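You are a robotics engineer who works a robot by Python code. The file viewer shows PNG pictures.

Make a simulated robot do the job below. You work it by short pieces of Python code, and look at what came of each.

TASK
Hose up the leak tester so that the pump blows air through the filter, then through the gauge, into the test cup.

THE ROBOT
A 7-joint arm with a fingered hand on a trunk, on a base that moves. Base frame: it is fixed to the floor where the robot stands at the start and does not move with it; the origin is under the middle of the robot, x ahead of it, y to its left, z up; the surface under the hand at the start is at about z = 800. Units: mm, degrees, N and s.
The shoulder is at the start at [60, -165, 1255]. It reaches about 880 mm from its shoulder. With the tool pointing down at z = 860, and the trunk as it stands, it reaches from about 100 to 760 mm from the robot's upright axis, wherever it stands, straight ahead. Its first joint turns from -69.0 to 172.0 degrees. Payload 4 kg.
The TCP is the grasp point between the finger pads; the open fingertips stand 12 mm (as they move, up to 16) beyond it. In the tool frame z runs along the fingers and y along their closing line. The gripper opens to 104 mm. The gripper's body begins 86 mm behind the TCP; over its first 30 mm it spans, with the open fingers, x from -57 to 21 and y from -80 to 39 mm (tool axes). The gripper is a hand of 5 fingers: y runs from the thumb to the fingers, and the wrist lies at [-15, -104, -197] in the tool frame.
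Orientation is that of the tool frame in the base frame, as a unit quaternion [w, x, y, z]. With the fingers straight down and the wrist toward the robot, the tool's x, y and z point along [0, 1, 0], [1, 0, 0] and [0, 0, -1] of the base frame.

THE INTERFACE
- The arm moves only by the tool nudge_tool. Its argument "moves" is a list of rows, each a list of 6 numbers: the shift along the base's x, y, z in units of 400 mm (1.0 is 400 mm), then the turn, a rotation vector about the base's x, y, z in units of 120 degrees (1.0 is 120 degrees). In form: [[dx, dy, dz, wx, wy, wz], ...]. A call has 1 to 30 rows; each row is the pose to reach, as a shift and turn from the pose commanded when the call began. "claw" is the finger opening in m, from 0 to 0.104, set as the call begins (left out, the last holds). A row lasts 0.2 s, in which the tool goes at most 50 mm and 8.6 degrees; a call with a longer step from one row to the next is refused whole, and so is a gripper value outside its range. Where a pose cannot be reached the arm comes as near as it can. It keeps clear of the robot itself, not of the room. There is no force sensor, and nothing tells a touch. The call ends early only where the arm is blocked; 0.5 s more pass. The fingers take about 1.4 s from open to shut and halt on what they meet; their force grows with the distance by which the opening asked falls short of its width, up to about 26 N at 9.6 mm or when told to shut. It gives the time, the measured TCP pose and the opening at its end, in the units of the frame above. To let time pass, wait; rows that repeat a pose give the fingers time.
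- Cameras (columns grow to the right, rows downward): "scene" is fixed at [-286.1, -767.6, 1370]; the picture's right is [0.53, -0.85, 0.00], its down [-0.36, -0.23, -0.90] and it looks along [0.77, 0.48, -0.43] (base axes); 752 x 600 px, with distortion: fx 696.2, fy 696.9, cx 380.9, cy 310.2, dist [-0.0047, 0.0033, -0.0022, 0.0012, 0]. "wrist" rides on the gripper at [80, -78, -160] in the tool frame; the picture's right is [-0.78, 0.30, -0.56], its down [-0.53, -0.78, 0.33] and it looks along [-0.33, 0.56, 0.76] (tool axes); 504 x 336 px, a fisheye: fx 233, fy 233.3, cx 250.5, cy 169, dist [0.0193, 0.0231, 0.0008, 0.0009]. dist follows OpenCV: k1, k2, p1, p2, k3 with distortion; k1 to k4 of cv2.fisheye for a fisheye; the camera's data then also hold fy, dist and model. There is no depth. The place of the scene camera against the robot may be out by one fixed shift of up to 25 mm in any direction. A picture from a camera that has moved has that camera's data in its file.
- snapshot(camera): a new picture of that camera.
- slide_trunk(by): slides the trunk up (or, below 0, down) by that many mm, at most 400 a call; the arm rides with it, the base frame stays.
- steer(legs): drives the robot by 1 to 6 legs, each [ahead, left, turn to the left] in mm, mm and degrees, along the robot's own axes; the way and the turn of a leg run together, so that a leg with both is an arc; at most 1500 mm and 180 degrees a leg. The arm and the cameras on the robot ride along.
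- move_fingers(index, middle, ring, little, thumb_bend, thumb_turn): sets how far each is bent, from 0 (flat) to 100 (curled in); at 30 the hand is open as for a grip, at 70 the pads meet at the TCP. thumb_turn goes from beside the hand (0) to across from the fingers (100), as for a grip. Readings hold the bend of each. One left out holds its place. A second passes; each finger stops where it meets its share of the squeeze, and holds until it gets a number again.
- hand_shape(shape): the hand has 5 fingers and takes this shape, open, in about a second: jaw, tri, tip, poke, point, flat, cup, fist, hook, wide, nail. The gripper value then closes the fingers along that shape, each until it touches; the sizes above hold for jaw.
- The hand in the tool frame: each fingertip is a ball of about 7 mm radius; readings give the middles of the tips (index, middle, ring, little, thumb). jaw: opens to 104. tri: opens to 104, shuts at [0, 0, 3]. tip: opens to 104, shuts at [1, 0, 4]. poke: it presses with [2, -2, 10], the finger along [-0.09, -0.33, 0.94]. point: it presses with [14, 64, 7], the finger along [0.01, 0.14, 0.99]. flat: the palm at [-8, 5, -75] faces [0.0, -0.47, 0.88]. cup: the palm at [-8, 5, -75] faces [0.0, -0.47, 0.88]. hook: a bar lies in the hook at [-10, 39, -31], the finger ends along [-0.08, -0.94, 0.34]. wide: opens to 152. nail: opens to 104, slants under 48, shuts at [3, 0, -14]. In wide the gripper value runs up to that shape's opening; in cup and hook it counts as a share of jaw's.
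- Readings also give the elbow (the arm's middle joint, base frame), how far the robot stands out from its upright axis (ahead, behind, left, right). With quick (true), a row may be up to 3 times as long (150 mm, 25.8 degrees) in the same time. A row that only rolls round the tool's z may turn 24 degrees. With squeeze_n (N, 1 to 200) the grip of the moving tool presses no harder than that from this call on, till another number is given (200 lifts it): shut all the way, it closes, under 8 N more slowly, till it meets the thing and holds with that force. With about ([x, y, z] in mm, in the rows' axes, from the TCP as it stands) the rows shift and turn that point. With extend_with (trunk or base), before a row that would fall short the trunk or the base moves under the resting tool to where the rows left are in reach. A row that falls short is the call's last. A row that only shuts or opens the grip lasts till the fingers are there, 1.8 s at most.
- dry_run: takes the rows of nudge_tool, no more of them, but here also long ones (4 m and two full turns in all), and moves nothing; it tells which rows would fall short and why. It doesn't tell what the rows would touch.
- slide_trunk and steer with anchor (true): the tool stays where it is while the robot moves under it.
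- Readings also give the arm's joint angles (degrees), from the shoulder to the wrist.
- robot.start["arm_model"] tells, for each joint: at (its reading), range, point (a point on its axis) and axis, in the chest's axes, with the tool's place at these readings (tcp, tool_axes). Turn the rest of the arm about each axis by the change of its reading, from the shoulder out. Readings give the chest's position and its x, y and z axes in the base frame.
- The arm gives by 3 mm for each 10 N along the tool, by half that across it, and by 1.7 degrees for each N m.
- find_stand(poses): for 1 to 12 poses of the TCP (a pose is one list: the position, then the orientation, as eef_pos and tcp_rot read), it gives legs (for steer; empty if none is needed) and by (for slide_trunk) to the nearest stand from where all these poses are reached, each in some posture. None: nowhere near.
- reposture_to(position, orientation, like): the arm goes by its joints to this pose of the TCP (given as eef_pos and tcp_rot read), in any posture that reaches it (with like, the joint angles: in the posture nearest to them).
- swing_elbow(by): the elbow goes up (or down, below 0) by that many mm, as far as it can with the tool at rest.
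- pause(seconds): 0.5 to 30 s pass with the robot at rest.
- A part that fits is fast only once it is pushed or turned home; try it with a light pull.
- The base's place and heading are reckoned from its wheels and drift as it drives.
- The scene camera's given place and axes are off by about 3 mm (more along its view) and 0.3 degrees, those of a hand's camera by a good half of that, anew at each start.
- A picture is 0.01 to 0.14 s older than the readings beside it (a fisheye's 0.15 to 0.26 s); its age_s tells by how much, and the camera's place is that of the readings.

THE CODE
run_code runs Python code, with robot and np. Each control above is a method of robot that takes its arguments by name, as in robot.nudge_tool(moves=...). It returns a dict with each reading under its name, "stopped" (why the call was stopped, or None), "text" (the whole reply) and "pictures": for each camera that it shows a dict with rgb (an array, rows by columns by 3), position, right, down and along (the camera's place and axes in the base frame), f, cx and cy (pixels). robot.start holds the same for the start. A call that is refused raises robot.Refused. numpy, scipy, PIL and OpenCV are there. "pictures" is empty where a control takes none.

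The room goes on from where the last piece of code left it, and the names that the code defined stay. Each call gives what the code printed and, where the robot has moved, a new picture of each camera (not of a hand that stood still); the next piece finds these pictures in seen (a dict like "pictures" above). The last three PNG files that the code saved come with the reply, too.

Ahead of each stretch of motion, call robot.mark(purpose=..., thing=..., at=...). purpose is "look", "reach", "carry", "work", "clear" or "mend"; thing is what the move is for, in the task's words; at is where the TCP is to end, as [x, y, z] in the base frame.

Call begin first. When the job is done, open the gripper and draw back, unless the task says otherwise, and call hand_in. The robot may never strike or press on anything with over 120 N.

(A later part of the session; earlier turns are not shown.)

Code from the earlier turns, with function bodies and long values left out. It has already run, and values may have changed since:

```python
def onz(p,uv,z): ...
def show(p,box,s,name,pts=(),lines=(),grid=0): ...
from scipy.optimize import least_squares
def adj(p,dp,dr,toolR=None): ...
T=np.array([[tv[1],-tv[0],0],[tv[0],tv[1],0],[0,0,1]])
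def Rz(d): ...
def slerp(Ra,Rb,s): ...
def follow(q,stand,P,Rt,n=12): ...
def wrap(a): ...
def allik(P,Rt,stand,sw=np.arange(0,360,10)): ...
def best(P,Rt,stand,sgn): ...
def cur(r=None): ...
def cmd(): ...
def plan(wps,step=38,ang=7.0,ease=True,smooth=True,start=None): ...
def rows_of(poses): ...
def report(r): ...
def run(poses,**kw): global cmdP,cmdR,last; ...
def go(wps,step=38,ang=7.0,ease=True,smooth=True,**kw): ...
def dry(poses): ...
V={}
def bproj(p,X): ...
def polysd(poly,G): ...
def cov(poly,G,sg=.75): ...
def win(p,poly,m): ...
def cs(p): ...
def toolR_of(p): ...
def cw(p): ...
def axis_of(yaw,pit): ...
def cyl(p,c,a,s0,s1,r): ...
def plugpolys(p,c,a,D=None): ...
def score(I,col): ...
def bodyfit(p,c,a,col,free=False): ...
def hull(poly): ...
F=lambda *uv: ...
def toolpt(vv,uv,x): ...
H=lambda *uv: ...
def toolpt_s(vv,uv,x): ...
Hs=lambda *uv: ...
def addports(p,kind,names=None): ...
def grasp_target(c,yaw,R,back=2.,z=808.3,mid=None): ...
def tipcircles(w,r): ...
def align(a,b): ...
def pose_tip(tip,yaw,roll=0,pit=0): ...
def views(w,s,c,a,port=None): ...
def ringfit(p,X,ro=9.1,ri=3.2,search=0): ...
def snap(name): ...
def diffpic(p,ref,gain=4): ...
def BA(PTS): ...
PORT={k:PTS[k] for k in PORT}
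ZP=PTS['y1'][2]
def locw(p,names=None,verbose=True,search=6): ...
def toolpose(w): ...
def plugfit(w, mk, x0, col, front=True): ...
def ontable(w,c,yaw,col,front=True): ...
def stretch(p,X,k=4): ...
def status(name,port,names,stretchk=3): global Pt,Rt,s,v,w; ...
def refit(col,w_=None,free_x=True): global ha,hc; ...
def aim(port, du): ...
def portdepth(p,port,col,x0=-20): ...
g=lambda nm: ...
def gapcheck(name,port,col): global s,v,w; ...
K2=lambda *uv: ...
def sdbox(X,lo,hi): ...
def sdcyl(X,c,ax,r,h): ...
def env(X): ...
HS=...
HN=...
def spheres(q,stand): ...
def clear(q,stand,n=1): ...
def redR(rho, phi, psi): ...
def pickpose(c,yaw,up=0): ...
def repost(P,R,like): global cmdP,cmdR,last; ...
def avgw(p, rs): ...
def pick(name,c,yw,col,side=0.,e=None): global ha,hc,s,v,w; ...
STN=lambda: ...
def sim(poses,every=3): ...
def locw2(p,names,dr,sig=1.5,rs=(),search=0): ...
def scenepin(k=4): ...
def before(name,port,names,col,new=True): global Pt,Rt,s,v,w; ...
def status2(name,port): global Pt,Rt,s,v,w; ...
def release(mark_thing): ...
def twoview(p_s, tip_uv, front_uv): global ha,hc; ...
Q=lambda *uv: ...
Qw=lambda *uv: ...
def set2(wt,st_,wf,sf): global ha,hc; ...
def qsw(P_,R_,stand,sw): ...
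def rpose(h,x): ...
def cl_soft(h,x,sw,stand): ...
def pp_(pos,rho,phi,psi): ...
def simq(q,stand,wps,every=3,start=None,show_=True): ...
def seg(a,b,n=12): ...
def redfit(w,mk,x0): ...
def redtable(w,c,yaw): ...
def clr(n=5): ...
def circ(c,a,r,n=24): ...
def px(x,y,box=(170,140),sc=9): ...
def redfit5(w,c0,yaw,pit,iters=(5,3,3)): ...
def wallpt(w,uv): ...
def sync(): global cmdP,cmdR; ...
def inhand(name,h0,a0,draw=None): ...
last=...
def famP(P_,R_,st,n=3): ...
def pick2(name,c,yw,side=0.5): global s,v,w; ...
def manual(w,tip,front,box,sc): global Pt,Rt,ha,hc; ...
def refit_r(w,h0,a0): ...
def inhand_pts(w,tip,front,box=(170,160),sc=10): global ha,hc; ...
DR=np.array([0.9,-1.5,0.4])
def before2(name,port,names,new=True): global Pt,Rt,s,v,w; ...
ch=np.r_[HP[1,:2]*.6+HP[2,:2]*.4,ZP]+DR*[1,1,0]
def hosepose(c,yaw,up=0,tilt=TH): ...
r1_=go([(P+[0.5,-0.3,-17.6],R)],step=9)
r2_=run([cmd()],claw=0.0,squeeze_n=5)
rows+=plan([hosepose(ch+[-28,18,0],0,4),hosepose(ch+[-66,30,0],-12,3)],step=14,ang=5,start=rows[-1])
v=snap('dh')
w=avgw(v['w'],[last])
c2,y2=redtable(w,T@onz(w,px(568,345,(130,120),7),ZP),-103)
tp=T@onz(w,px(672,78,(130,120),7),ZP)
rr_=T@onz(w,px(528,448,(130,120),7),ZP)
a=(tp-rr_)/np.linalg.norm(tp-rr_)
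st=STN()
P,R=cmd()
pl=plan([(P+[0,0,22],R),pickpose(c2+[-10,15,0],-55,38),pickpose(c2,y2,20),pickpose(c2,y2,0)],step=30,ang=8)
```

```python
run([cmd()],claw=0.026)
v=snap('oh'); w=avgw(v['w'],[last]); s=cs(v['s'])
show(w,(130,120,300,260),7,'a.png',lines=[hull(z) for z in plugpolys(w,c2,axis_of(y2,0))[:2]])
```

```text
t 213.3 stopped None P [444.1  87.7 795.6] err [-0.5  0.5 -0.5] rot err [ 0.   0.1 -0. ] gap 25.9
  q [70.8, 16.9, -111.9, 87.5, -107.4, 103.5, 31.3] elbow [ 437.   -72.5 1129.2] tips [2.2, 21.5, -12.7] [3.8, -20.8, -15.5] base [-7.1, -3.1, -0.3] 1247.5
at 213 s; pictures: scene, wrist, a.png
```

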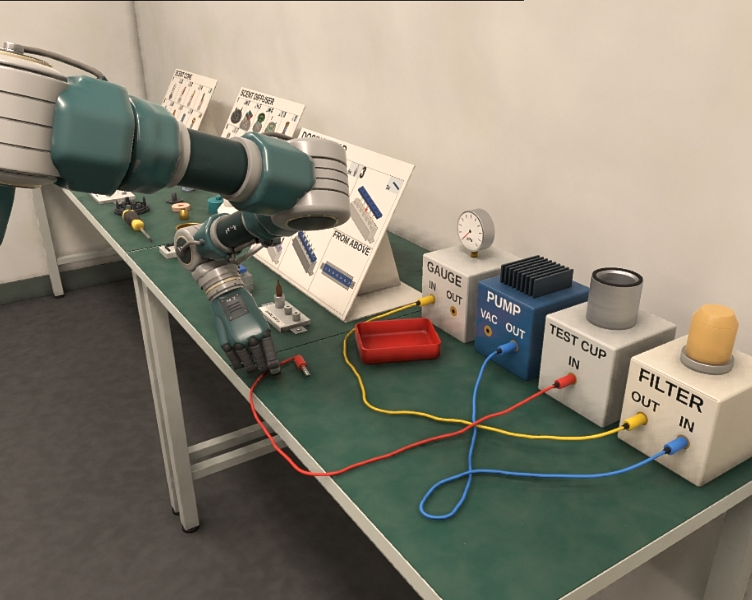

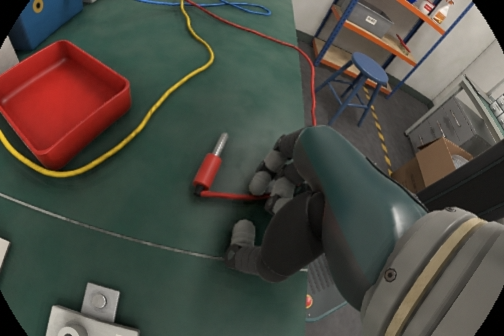

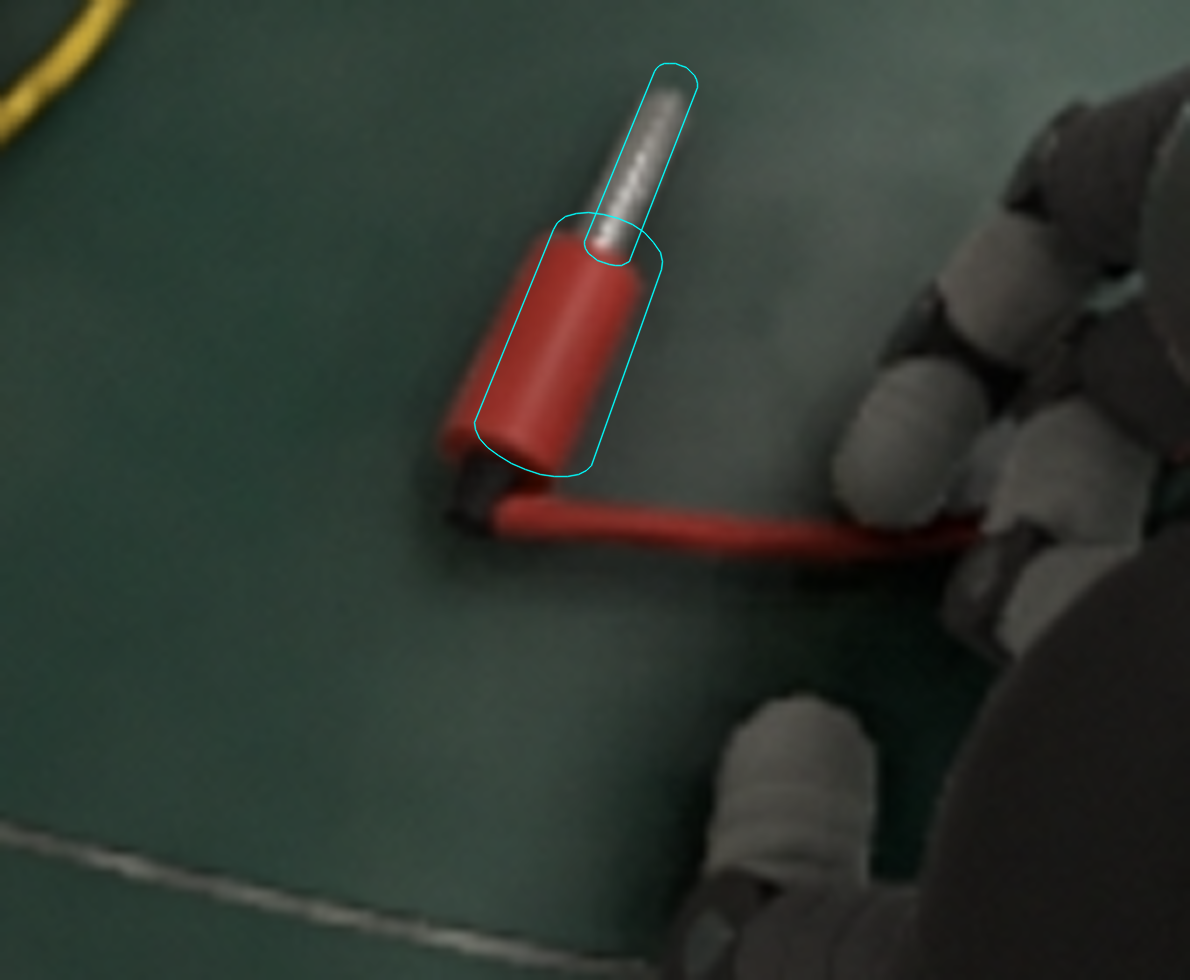

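```python
c2,y2=redtable(w,c2+[3,2,0],y2-3); print(c2,y2)
robot.mark(purpose="reach",thing="red hose plug",at=list(map(float,T.T@pickpose(c2,y2)[0])))
P,R=cmd(); pl=plan([(P+[2,-14,20],R),pickpose(c2+[-12,0,0],-55,38),pickpose(c2+[0,-4,0],y2,20)],step=26,ang=7.5); q=sim(pl,3)
run(pl)
v=snap('hr2'); w=avgw(v['w'],[last]); s=cs(v['s'])
show(w,(170,140,300,250),9,'a.png',lines=[hull(z) for z in plugpolys(w,c2,axis_of(y2,0))[:2]])
show(s,(240,320,360,420),9,'b.png')
```

```text
[481.   65.4 808.6] -100.81179645338489
0 [445.  79. 808.] [  72.   19. -112.   89. -107.  104.   30.] 0.0 [(69, 'spare', 'tprox'), (117, 'tray', 'iDIP')]
3 [455.  69. 827.] [  72.   21. -106.   83.  -98.  106.   39.] 0.0 [(60, 'spare', 'tprox'), (103, 'tray', 'tIP')]
6 [466.  68. 831.] [  70.   21. -100.   73.  -89.  107.   49.] 0.0 [(56, 'spare', 'cuff1'), (77, 'tray', 'tIP')]
9 [474.  66. 827.] [ 68.  23. -95.  64. -82. 104.  60.] 0.0 [(54, 'spare', 'cuff1'), (55, 'tray', 'tIP')]
12 [480.  65. 815.] [ 65.  25. -90.  58. -76.  99.  71.] 0.0 [(38, 'tray', 'tIP'), (44, 'spare', 'palm2')]
13 [481.  65. 813.] [ 65.  25. -89.  58. -75.  98.  73.] 0.0 [(37, 'tray', 'tIP'), (42, 'spare', 'palm2')]
t 216.6 stopped None P [482.   66.7 812.6] err [ 1.4  1.7 -0.5] rot err [ 0.1 -0.1 -0.2] gap 26.0
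  q [69.4, 26.3, -99.2, 60.8, -67.9, 92.8, 73.5] elbow [ 442.6 -126.3 1133.1] tips [2.2, 21.5, -12.7] [3.8, -20.8, -15.5] base [-7.1, -3.1, -0.3] 1248.4
at 217 s; pictures: scene, wrist, a.png, b.png
```

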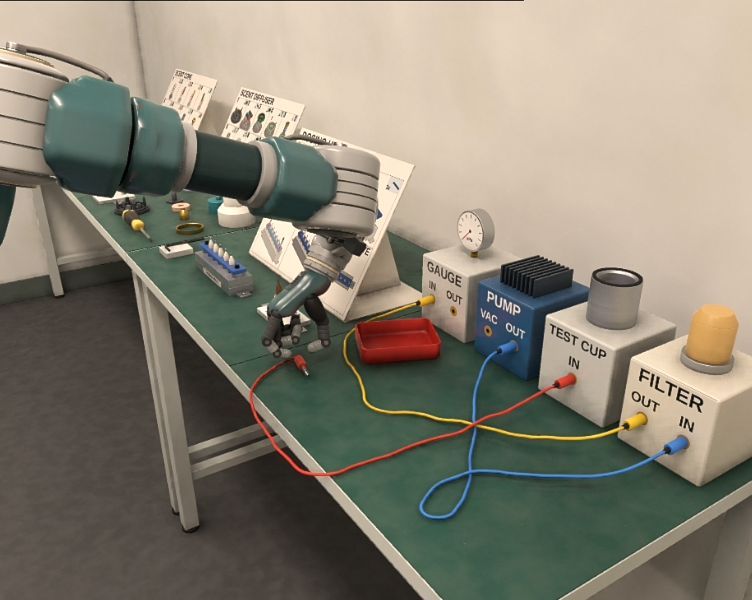

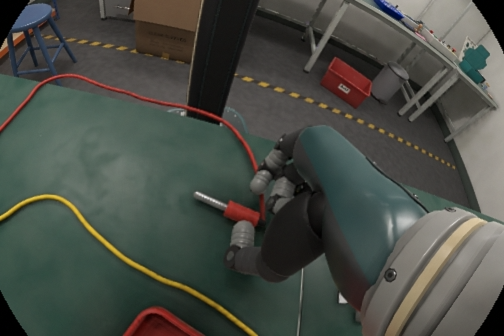

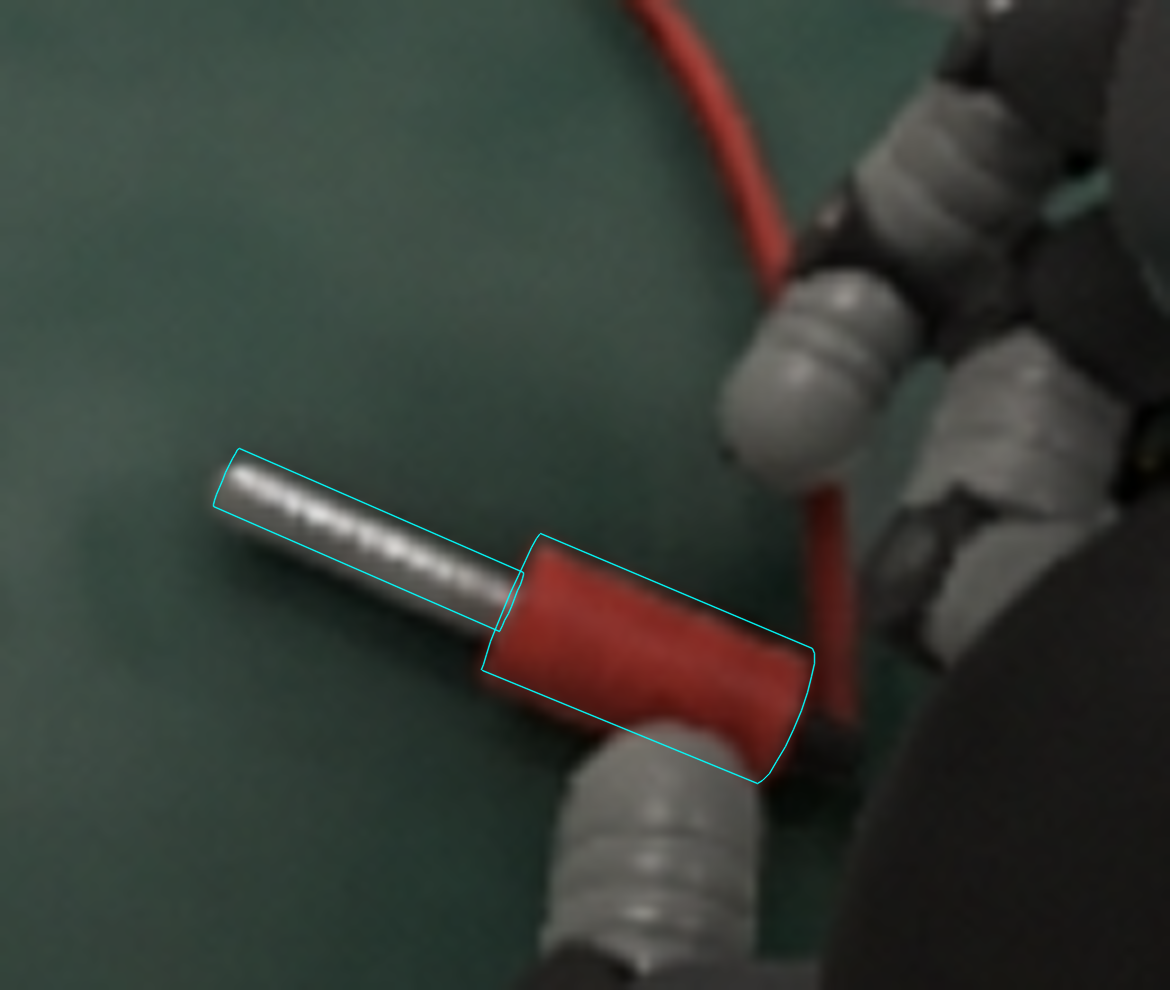

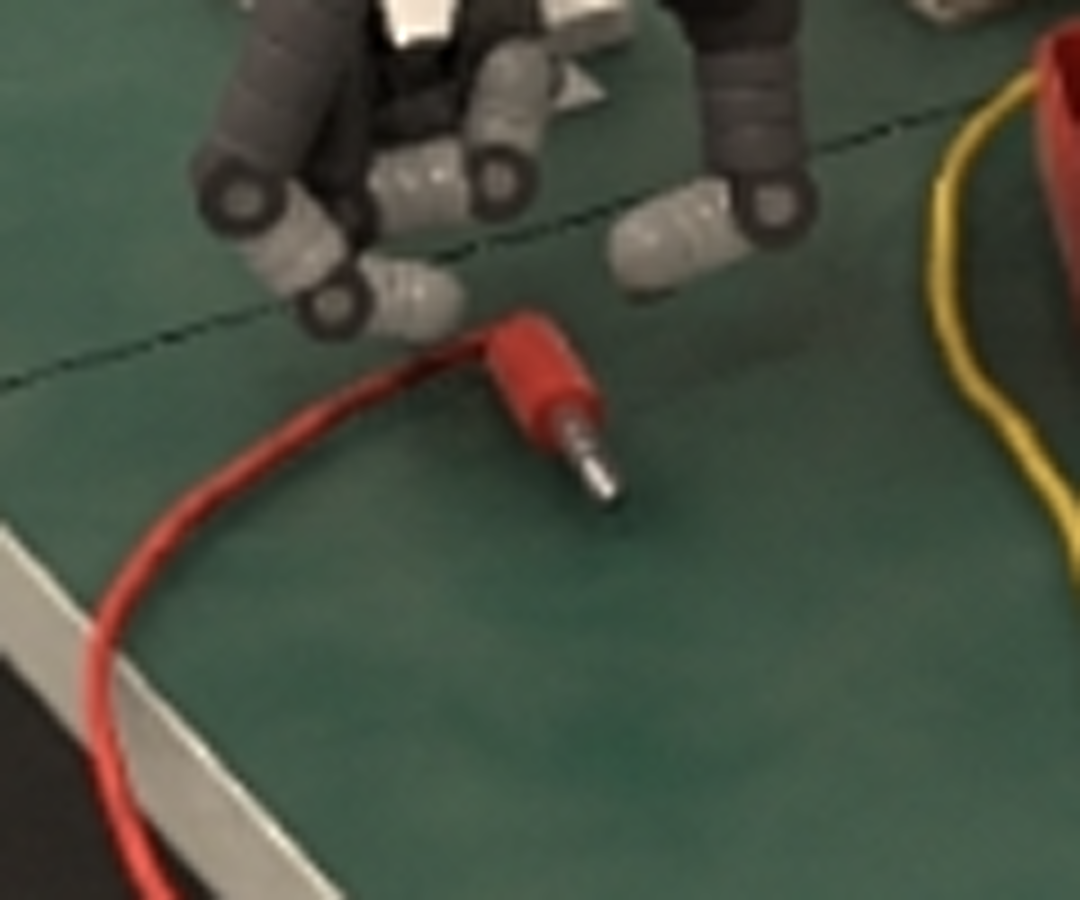

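```python
tp=T@onz(w,px(228,490),ZP); fr=T@onz(w,px(503,616),ZP); a=(tp-fr)/np.linalg.norm(tp-fr); yw=np.degrees(np.arctan2(a[1],a[0])); c=fr-a*14; print(np.linalg.norm(tp-fr),c,yw)
Pg,Rg=pickpose(c,yw); b=Rg[:,1]
for (x_,y_,z) in ((833,715,808.5),(825,520,807),(775,270,805.5),(720,120,804.8),(650,0,804.8)):
    X=T@onz(w,px(x_,y_),z); print('hose along,lateral',((X-c)@a).round(1),((X-c)@b).round(1))
for nm,X in (('tip',Pg+Rg@np.array([2.2,20.5,-13])),('iDIP',Pg+Rg@HS[3,:3]),('mPIP',Pg+Rg@HS[10,:3])): print(nm,((X-c)@a).round(1),((X-c)@b).round(1),X[2].round(1))
show(w,(170,140,300,250),9,'a.png',lines=[hull(z) for z in plugpolys(w,c,a)[:2]])
```

```text
28.167368557163094 [482.8  64.9 808.6] -101.94645756806297
hose along,lateral -18.8 4.3
hose along,lateral -12.1 24.2
hose along,lateral 1.5 50.3
hose along,lateral 13.1 66.0
hose along,lateral 25.8 77.4
tip -5.4 21.5 806.1
iDIP -7.4 39.0 814.9
mPIP -22.2 23.0 818.5
at 217 s; pictures: a.png
```

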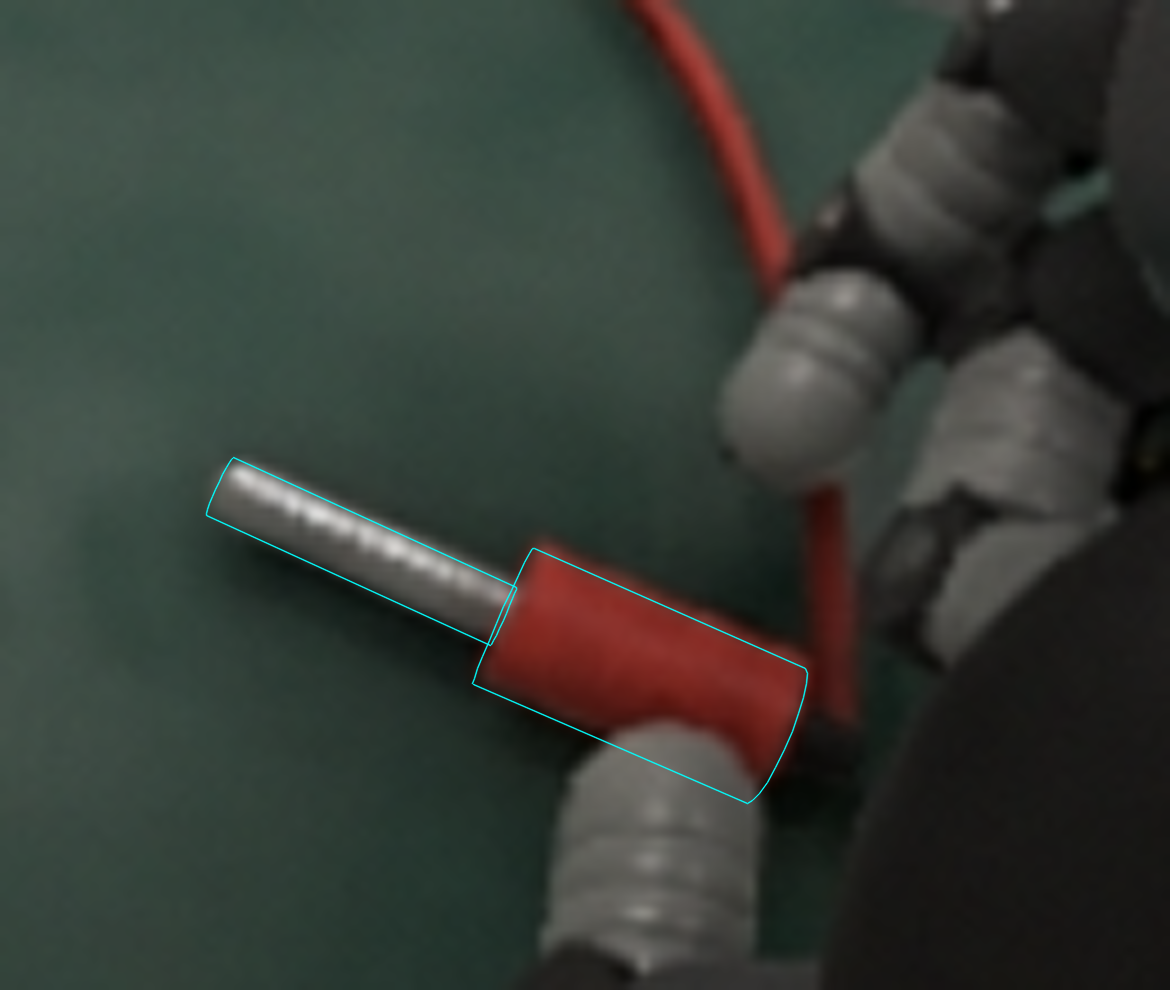

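```python
c=np.array([482.5,65.4,ZP]); yw=-101.5; a=axis_of(yw,0)
e=(toolpose(w)[0]+cur()[0])/2-cmd()[0]; e[2]=0.3; print(e); e[:2]*=.6
Pg,Rg=pickpose(c,yw); Pg=Pg-0.5*Rg[:,1]-e
r1_=run([(Pg+a*10+[0,0,12],Rg),(Pg+a*12+[0,0,4],Rg),(Pg+a*11+[0,0,1.5],Rg),(Pg+a*5+[0,0,1.5],Rg),(Pg+[0,0,1],Rg),(Pg,Rg)]); r2_=run([cmd()],claw=0.0,squeeze_n=5)
v=snap('cr2'); w=avgw(v['w'],[r1_,r2_]); s=cs(v['s'])
show(w,(170,160,280,235),10,'a.png',lines=[hull(z) for z in plugpolys(w,c,axis_of(yw,0))[:2]])
show(w,(170,160,280,235),10,'c.png')
m=bproj(s,c).round().astype(int); show(s,(m[0]-40,m[1]-35,m[0]+40,m[1]+30),12,'b.png')
```

```text
[1.  1.3 0.3]
t 218.2 stopped None P [481.   67.8 794.2] err [-1.1 -0.3  1.4] rot err [0.1 0.1 0.1] gap 26.4
  q [67.5, 24.1, -99.4, 56.3, -68.2, 92.2, 71.2] elbow [ 436.2 -119.4 1124.4] tips [2.2, 21.4, -13.8] [3.8, -20.8, -15.5] base [-7.2, -3.1, -0.3] 1248.4
t 219.2 stopped None P [481.4  66.8 793. ] err [-0.7 -1.3  0.2] rot err [0.2 0.  0.1] gap 15.1
  q [67.6, 24.1, -99.4, 56.4, -68.3, 92.1, 71.3] elbow [ 436.2 -119.4 1124.4] tips [3.3, 12.3, -13.4] [3.4, -16.2, -16.3] base [-7.1, -3.1, -0.3] 1248.3
at 219 s; pictures: scene, wrist, a.png, c.png, b.png
```

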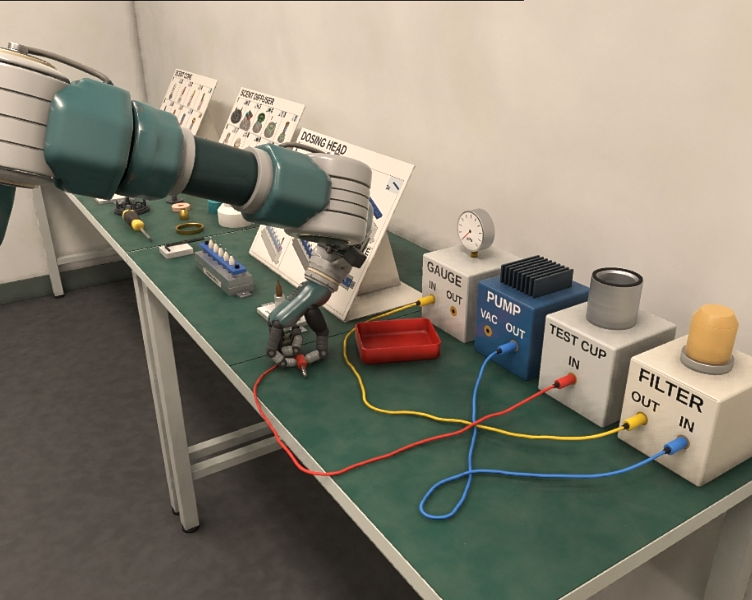

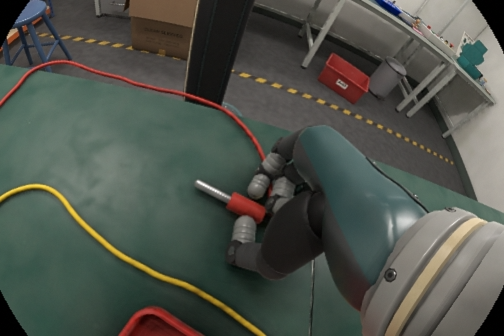

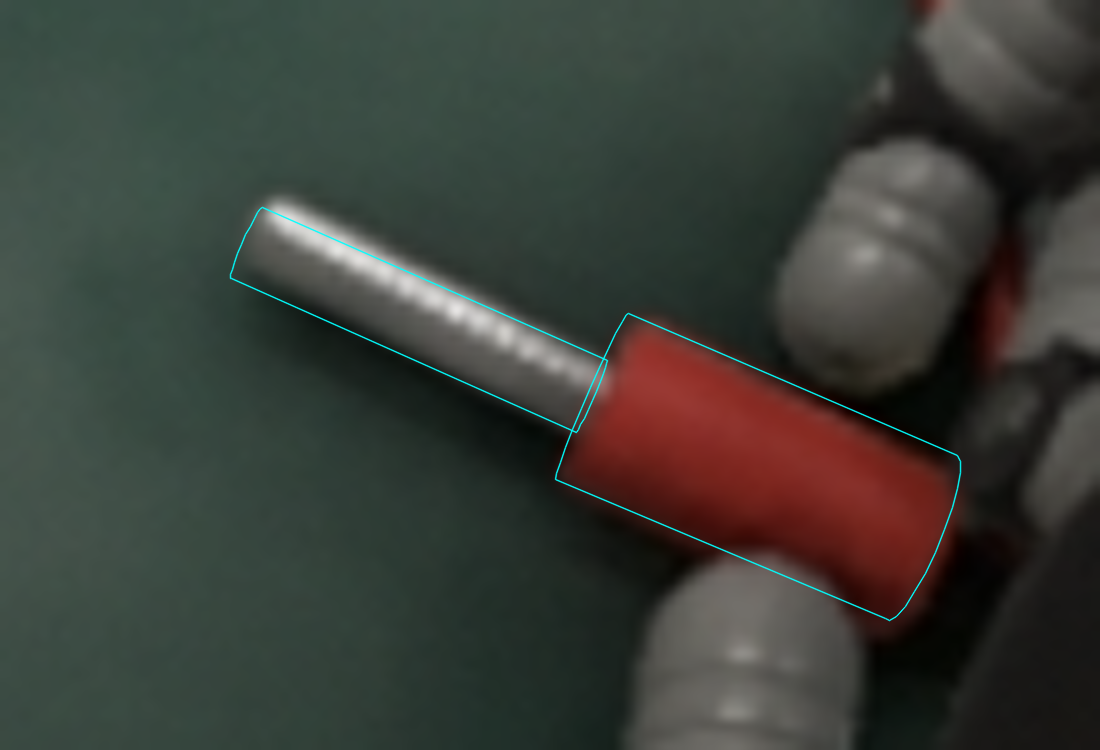

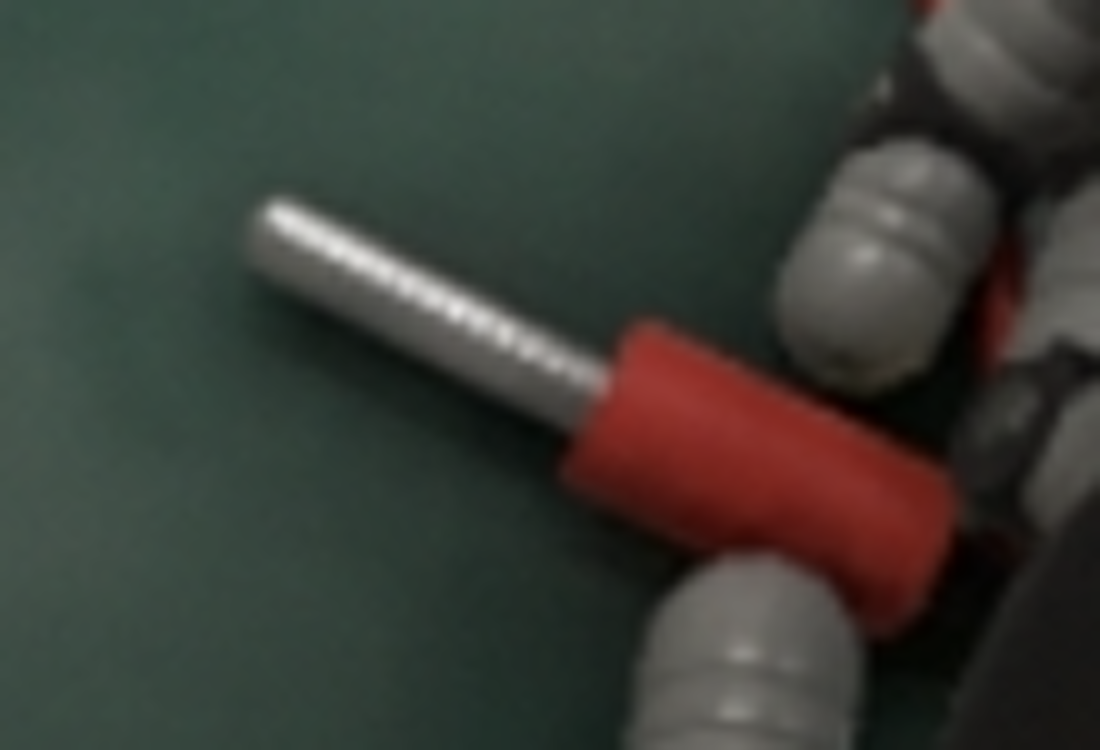

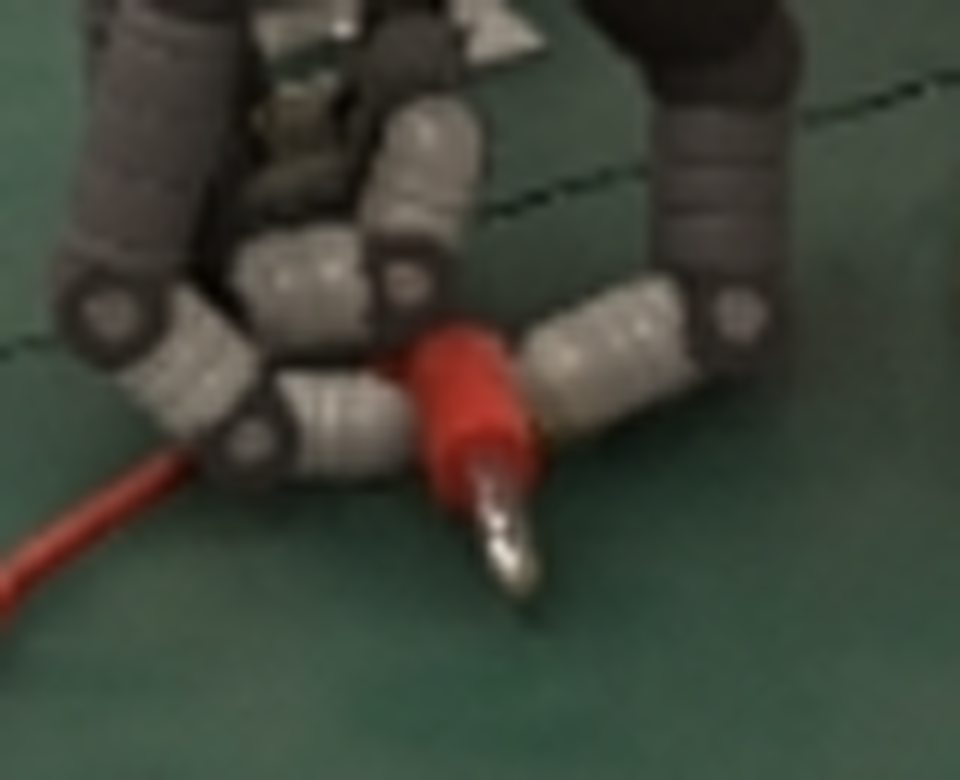

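```python
P,R=cmd(); r1_=run([(P+[0,0,2],R)])
v=snap('cr2b'); w=avgw(v['w'],[r1_]); s=cs(v['s'])
show(w,(170,160,280,235),10,'c.png')
m=bproj(s,c).round().astype(int); show(s,(m[0]-40,m[1]-35,m[0]+40,m[1]+30),12,'b.png')
```

```text
t 219.9 stopped None P [481.4  67.3 793.4] err [-0.7 -0.8 -1.4] rot err [ 0.  -0.   0.1] gap 8.8
  q [67.6, 24.0, -99.4, 56.4, -68.2, 92.2, 71.3] elbow [ 437.9 -116.4 1122.3] tips [4.1, 11.3, -13.0] [2.7, -13.8, -14.5] base [-7.1, -3.1, -0.3] 1248.3
at 220 s; pictures: scene, wrist, c.png, b.png
```

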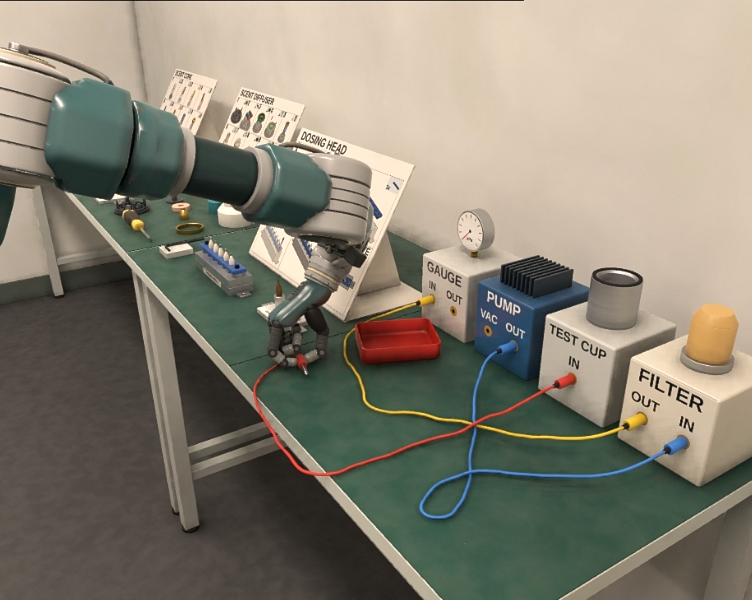

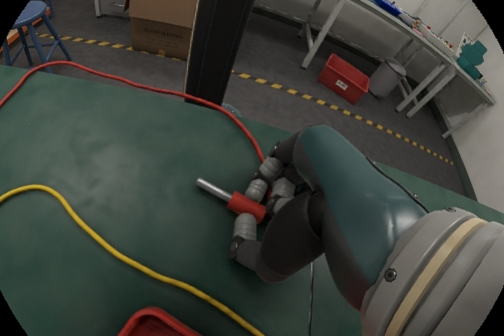

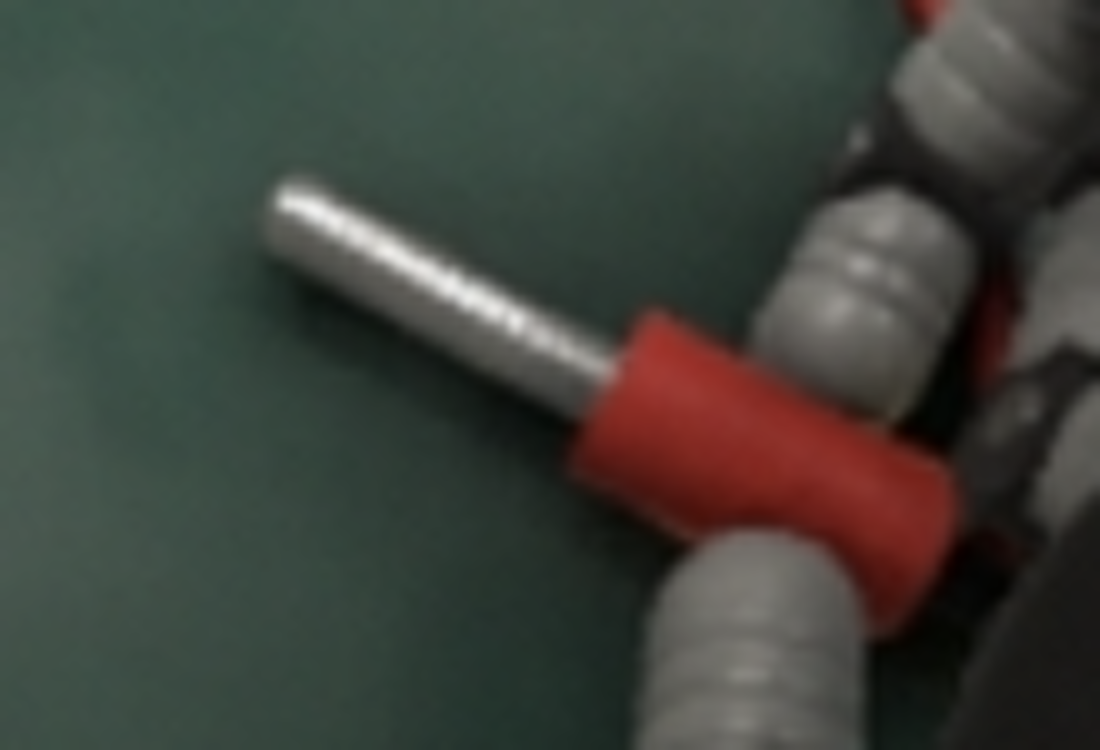

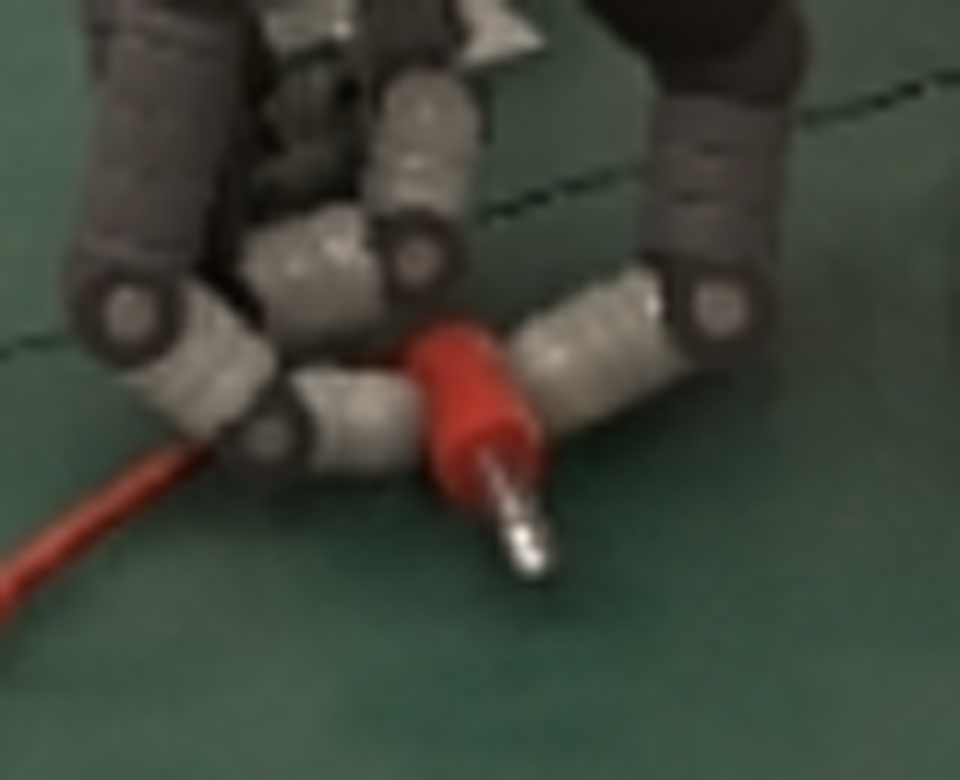

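```python
box=(m[0]-40,m[1]-35)
wA=avgw(V['cr2']['w'],[V['cr2']['r']]); sA=cs(V['cr2']['s'])
tA=T@onz(wA,px(255,222,(170,160),10),ZP); fA=T@onz(wA,px(598,397,(170,160),10),ZP); print(tA,fA,np.linalg.norm(tA-fA))
dS=((np.array(px(517,583,box,12))-bproj(sA,tA-DR*[1,1,0]))+(np.array(px(485,468,box,12))-bproj(sA,fA-DR*[1,1,0])))/2; print(dS,np.array(px(517,583,box,12))-bproj(sA,tA-DR*[1,1,0]))
wB=dict(wA); wB['rgb']=w['rgb']; wB=adj(wB,np.array([0,0,0.6]),np.zeros(3))
def f(x):
    a=axis_of(x[3],x[4]); c_=x[:3]
    return np.r_[bproj(wB,c_+a*43.5)-px(272,200,(170,160),10),bproj(wB,c_+a*14)-px(606,388,(170,160),10),bproj(sA,c_+a*43.5-DR*[1,1,0])+dS-px(530,560,box,12),bproj(sA,c_+a*14-DR*[1,1,0])+dS-px(492,462,box,12),(c_[2]-ZP-.8)/1.]
so=least_squares(f,np.r_[c,-104,2]); print(so.x,so.fun)
Pt,Rt=toolpose(wB); a=axis_of(*so.x[3:]); hc=Rt.T@(so.x[:3]-Pt); ha=Rt.T@a; print(hc,ha.round(3).tolist())
show(wB,(170,160,280,235),10,'a.png',lines=[hull(z) for z in plugpolys(wB,so.x[:3],a)[:2]])
pt=PORT['gOUT']+DR
P,R=cmd(); rows=[(P+[0,0,6],R),(P+[0,0,14],R)]
rows+=plan([pose_tip((520,20,868),-70,4),pose_tip((610,-5,876),-25,14),pose_tip(pt+[-55,-3,8],-3,20),pose_tip(pt+[-14,0,0],0,20)],step=30,ang=7,start=rows[-1]); q=sim(rows,2)
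print(robot.dry_run(moves=rows_of(rows))['text'])
```

```text
[472.4  23.5 808.6] [480.   52.2 808.6] 29.62141665566579
[-2.5  0.5] [-3.2  0.8]
[ 484.1   65.7  809.5 -106.3    3.4] [-0.5  0.2 -0.3  0.6 -0.9 -0.4 -1.3 -0.3  0.1]
[  6.2  -2.9 -14.5] [0.965, 0.085, 0.25]
0 [482.  68. 801.] [ 68.  23. -99.  54. -68.  93.  70.] 0.0 [(32, 'tray', 'tprox'), (36, 'spare', 'palm2')]
2 [483.  68. 815.] [  70.   24. -100.   57.  -69.   95.   69.] 0.0 [(37, 'tray', 'tIP'), (41, 'spare', 'palm2')]
4 [489.  67. 835.] [  73.   24. -101.   63.  -73.   98.   62.] 0.0 [(42, 'tray', 'tIP'), (59, 'spare', 'palm2')]
6 [498.  64. 850.] [  76.   24. -103.   68.  -78.   99.   54.] 0.0 [(49, 'tray', 'tIP'), (74, 'spare', 'lPIP')]
8 [510.  57. 855.] [  78.   26. -106.   74.  -84.   99.   46.] 0.0 [(51, 'tray', 'tIP'), (86, 'spare', 'tprox')]
10 [527.  39. 858.] [  80.   30. -108.   81.  -91.   96.   36.] 0.0 [(49, 'tray', 'tIP'), (101, 'spare', 'tprox')]
12 [549.  21. 860.] [  82.   34. -111.   87.  -98.   93.   26.] 0.0 [(48, 'tray', 'tIP'), (118, 'spare', 'tIP')]
14 [577.  15. 859.] [  84.   38. -113.   89. -106.   87.   14.] 0.0 [(43, 'tray', 'iDIP'), (122, 'sign', 'tIP')]
16 [623.  14. 849.] [  83.   40. -114.   85. -111.   78.   -2.] 0.0 [(23, 'tray', 'iDIP'), (109, 'sign', 'tIP')]
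18 [673.  14. 839.] [  82.   38. -113.   74. -110.   70.  -17.] 0.0 [(6, 'tray', 'iDIP'), (62, 'gauge', 'iDIP')]
19 [684.  15. 836.] [  81.   37. -113.   70. -109.   69.  -19.] 0.0 [(4, 'tray', 'iDIP'), (50, 'gauge', 'iDIP')]
every row is in reach
fingertips at the last pose, as now bent (base frame): [[624.0, -285.0, 845.0], [604.0, -275.0, 881.0], [587.0, -267.0, 885.0], [575.0, -263.0, 888.0], [630.0, -263.0, 855.0]]
at 220 s; pictures: scene, wrist, a.png
```

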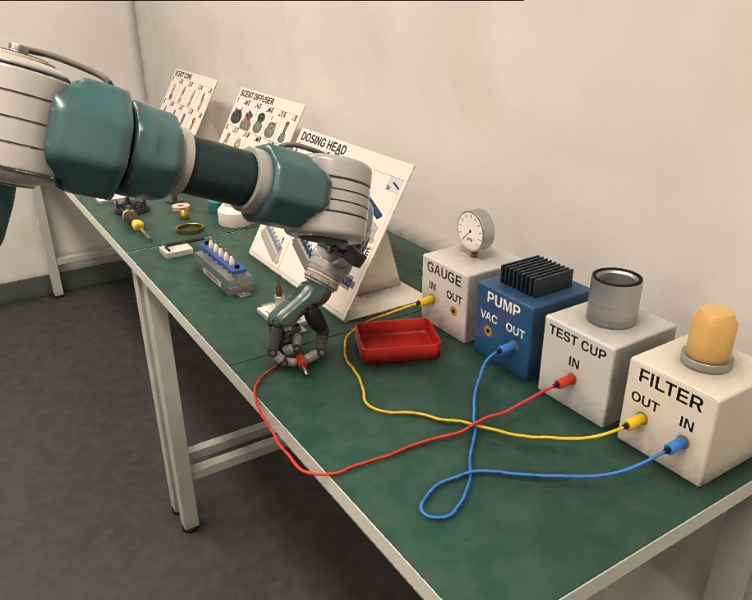

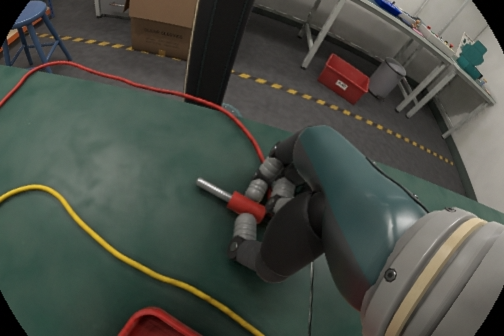

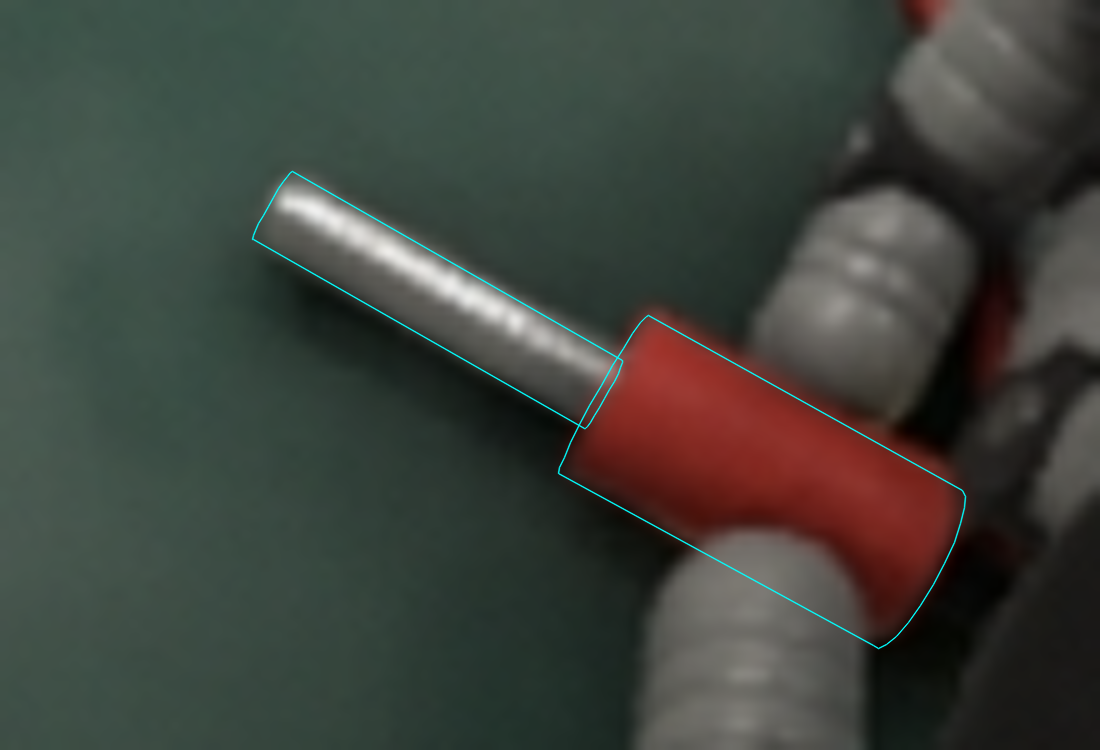

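```python
hc=hc+np.array([0,0.8,0]); RL=12
rows=[(P+[0,0,6],R),(P+[0,0,14],R)]
rows+=plan([pose_tip((520,20,868),-70,3),pose_tip((610,-5,878),-25,9),pose_tip(pt+[-55,-3,10],-3,RL),pose_tip(pt+[-14,0,0],0,RL)],step=30,ang=7,start=rows[-1]); q=sim(rows,4)
for d in (0,15,33):
    P_,R_=pose_tip(pt+[d,0,0],0,RL); q,_=follow(q,STN(),P_,R_,4); print(d,q.round(),clear(q,STN(),5))
    X=P_+HS[:,:3]@R_.T-DR; yl=np.c_[np.linspace(690,744,12),np.full(12,73.5),np.full(12,851.6)]
    print('   yellow plug',min((round(np.linalg.norm(yl-X[i],axis=1).min()-7-HS[i,3]),HN[i]) for i in range(len(HS))))
```

```text
0 [482.  68. 801.] [ 68.  23. -99.  54. -68.  93.  70.] 0.0 [(32, 'tray', 'tprox'), (36, 'spare', 'palm2')]
4 [489.  67. 835.] [  73.   24. -101.   62.  -73.   98.   62.] 0.0 [(42, 'tray', 'tIP'), (58, 'spare', 'palm2')]
8 [510.  58. 855.] [  78.   25. -105.   71.  -83.  100.   44.] 0.0 [(51, 'tray', 'tIP'), (85, 'spare', 'tprox')]
12 [548.  21. 862.] [  82.   32. -111.   83.  -96.   96.   24.] 0.0 [(47, 'tray', 'tIP'), (114, 'spare', 'tprox')]
16 [624.  13. 851.] [  84.   35. -115.   81. -109.   84.   -4.] 0.0 [(29, 'tray', 'iDIP'), (106, 'sign', 'tIP')]
19 [684.  13. 836.] [  82.   32. -115.   66. -110.   75.  -20.] 0.0 [(10, 'tray', 'iDIP'), (50, 'gauge', 'iDIP')]
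0 [  81.   31. -115.   62. -109.   75.  -22.] [(10, 'tray', 'iDIP'), (36, 'gauge', 'iDIP'), (36, 'pump', 'iPIP'), (52, 'dial', 'cam'), (71, 'fins', 'k1')]
   yellow plug (6, 'tIP')
15 [  80.   29. -114.   57. -109.   74.  -26.] [(16, 'tray', 'iDIP'), (21, 'gauge', 'iDIP'), (21, 'pump', 'iPIP'), (38, 'dial', 'cam'), (58, 'fins', 'k1')]
   yellow plug (6, 'tIP')
33 [  79.   26. -113.   50. -107.   73.  -30.] [(4, 'pump', 'iPIP'), (5, 'gauge', 'iDIP'), (18, 'tray', 'rPIP'), (23, 'dial', 'cam'), (44, 'fins', 'k1')]
   yellow plug (6, 'tIP')
at 220 s; pictures: none, as the robot has not moved
```

```python
robot.mark(purpose="carry",thing="red hose",at=list(map(float,T.T@rows[-1][0])))
run(rows)
before2('at6','gOUT',['gOUT'])
```

```text
t 224.4 stopped None P [685.7  12.5 834.5] err [ 1.3 -0.8 -1.8] rot err [ 0.1  0.1 -0.2] gap 7.8
  q [81.7, 33.0, -115.0, 69.0, -111.2, 76.5, -17.5] elbow [ 454.5 -161.3 1196.4] tips [4.1, 11.3, -13.0] [2.7, -13.8, -14.5] base [-7.1, -3.1, -0.3] 1251.2
loc ['gOUT'] [-0.01, 6.62, -0.12, 0.06, 0.0, 0.04] 5.9
tip-port [-13.26, 5.94, -2.39] yaw,pitch [-0.18, -0.11] true-cmd [-0.2  7.6 -2.7] true-read [-1.5  8.4 -0.9]
at 224 s; pictures: scene, wrist, a.png, c.png, b.png
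```

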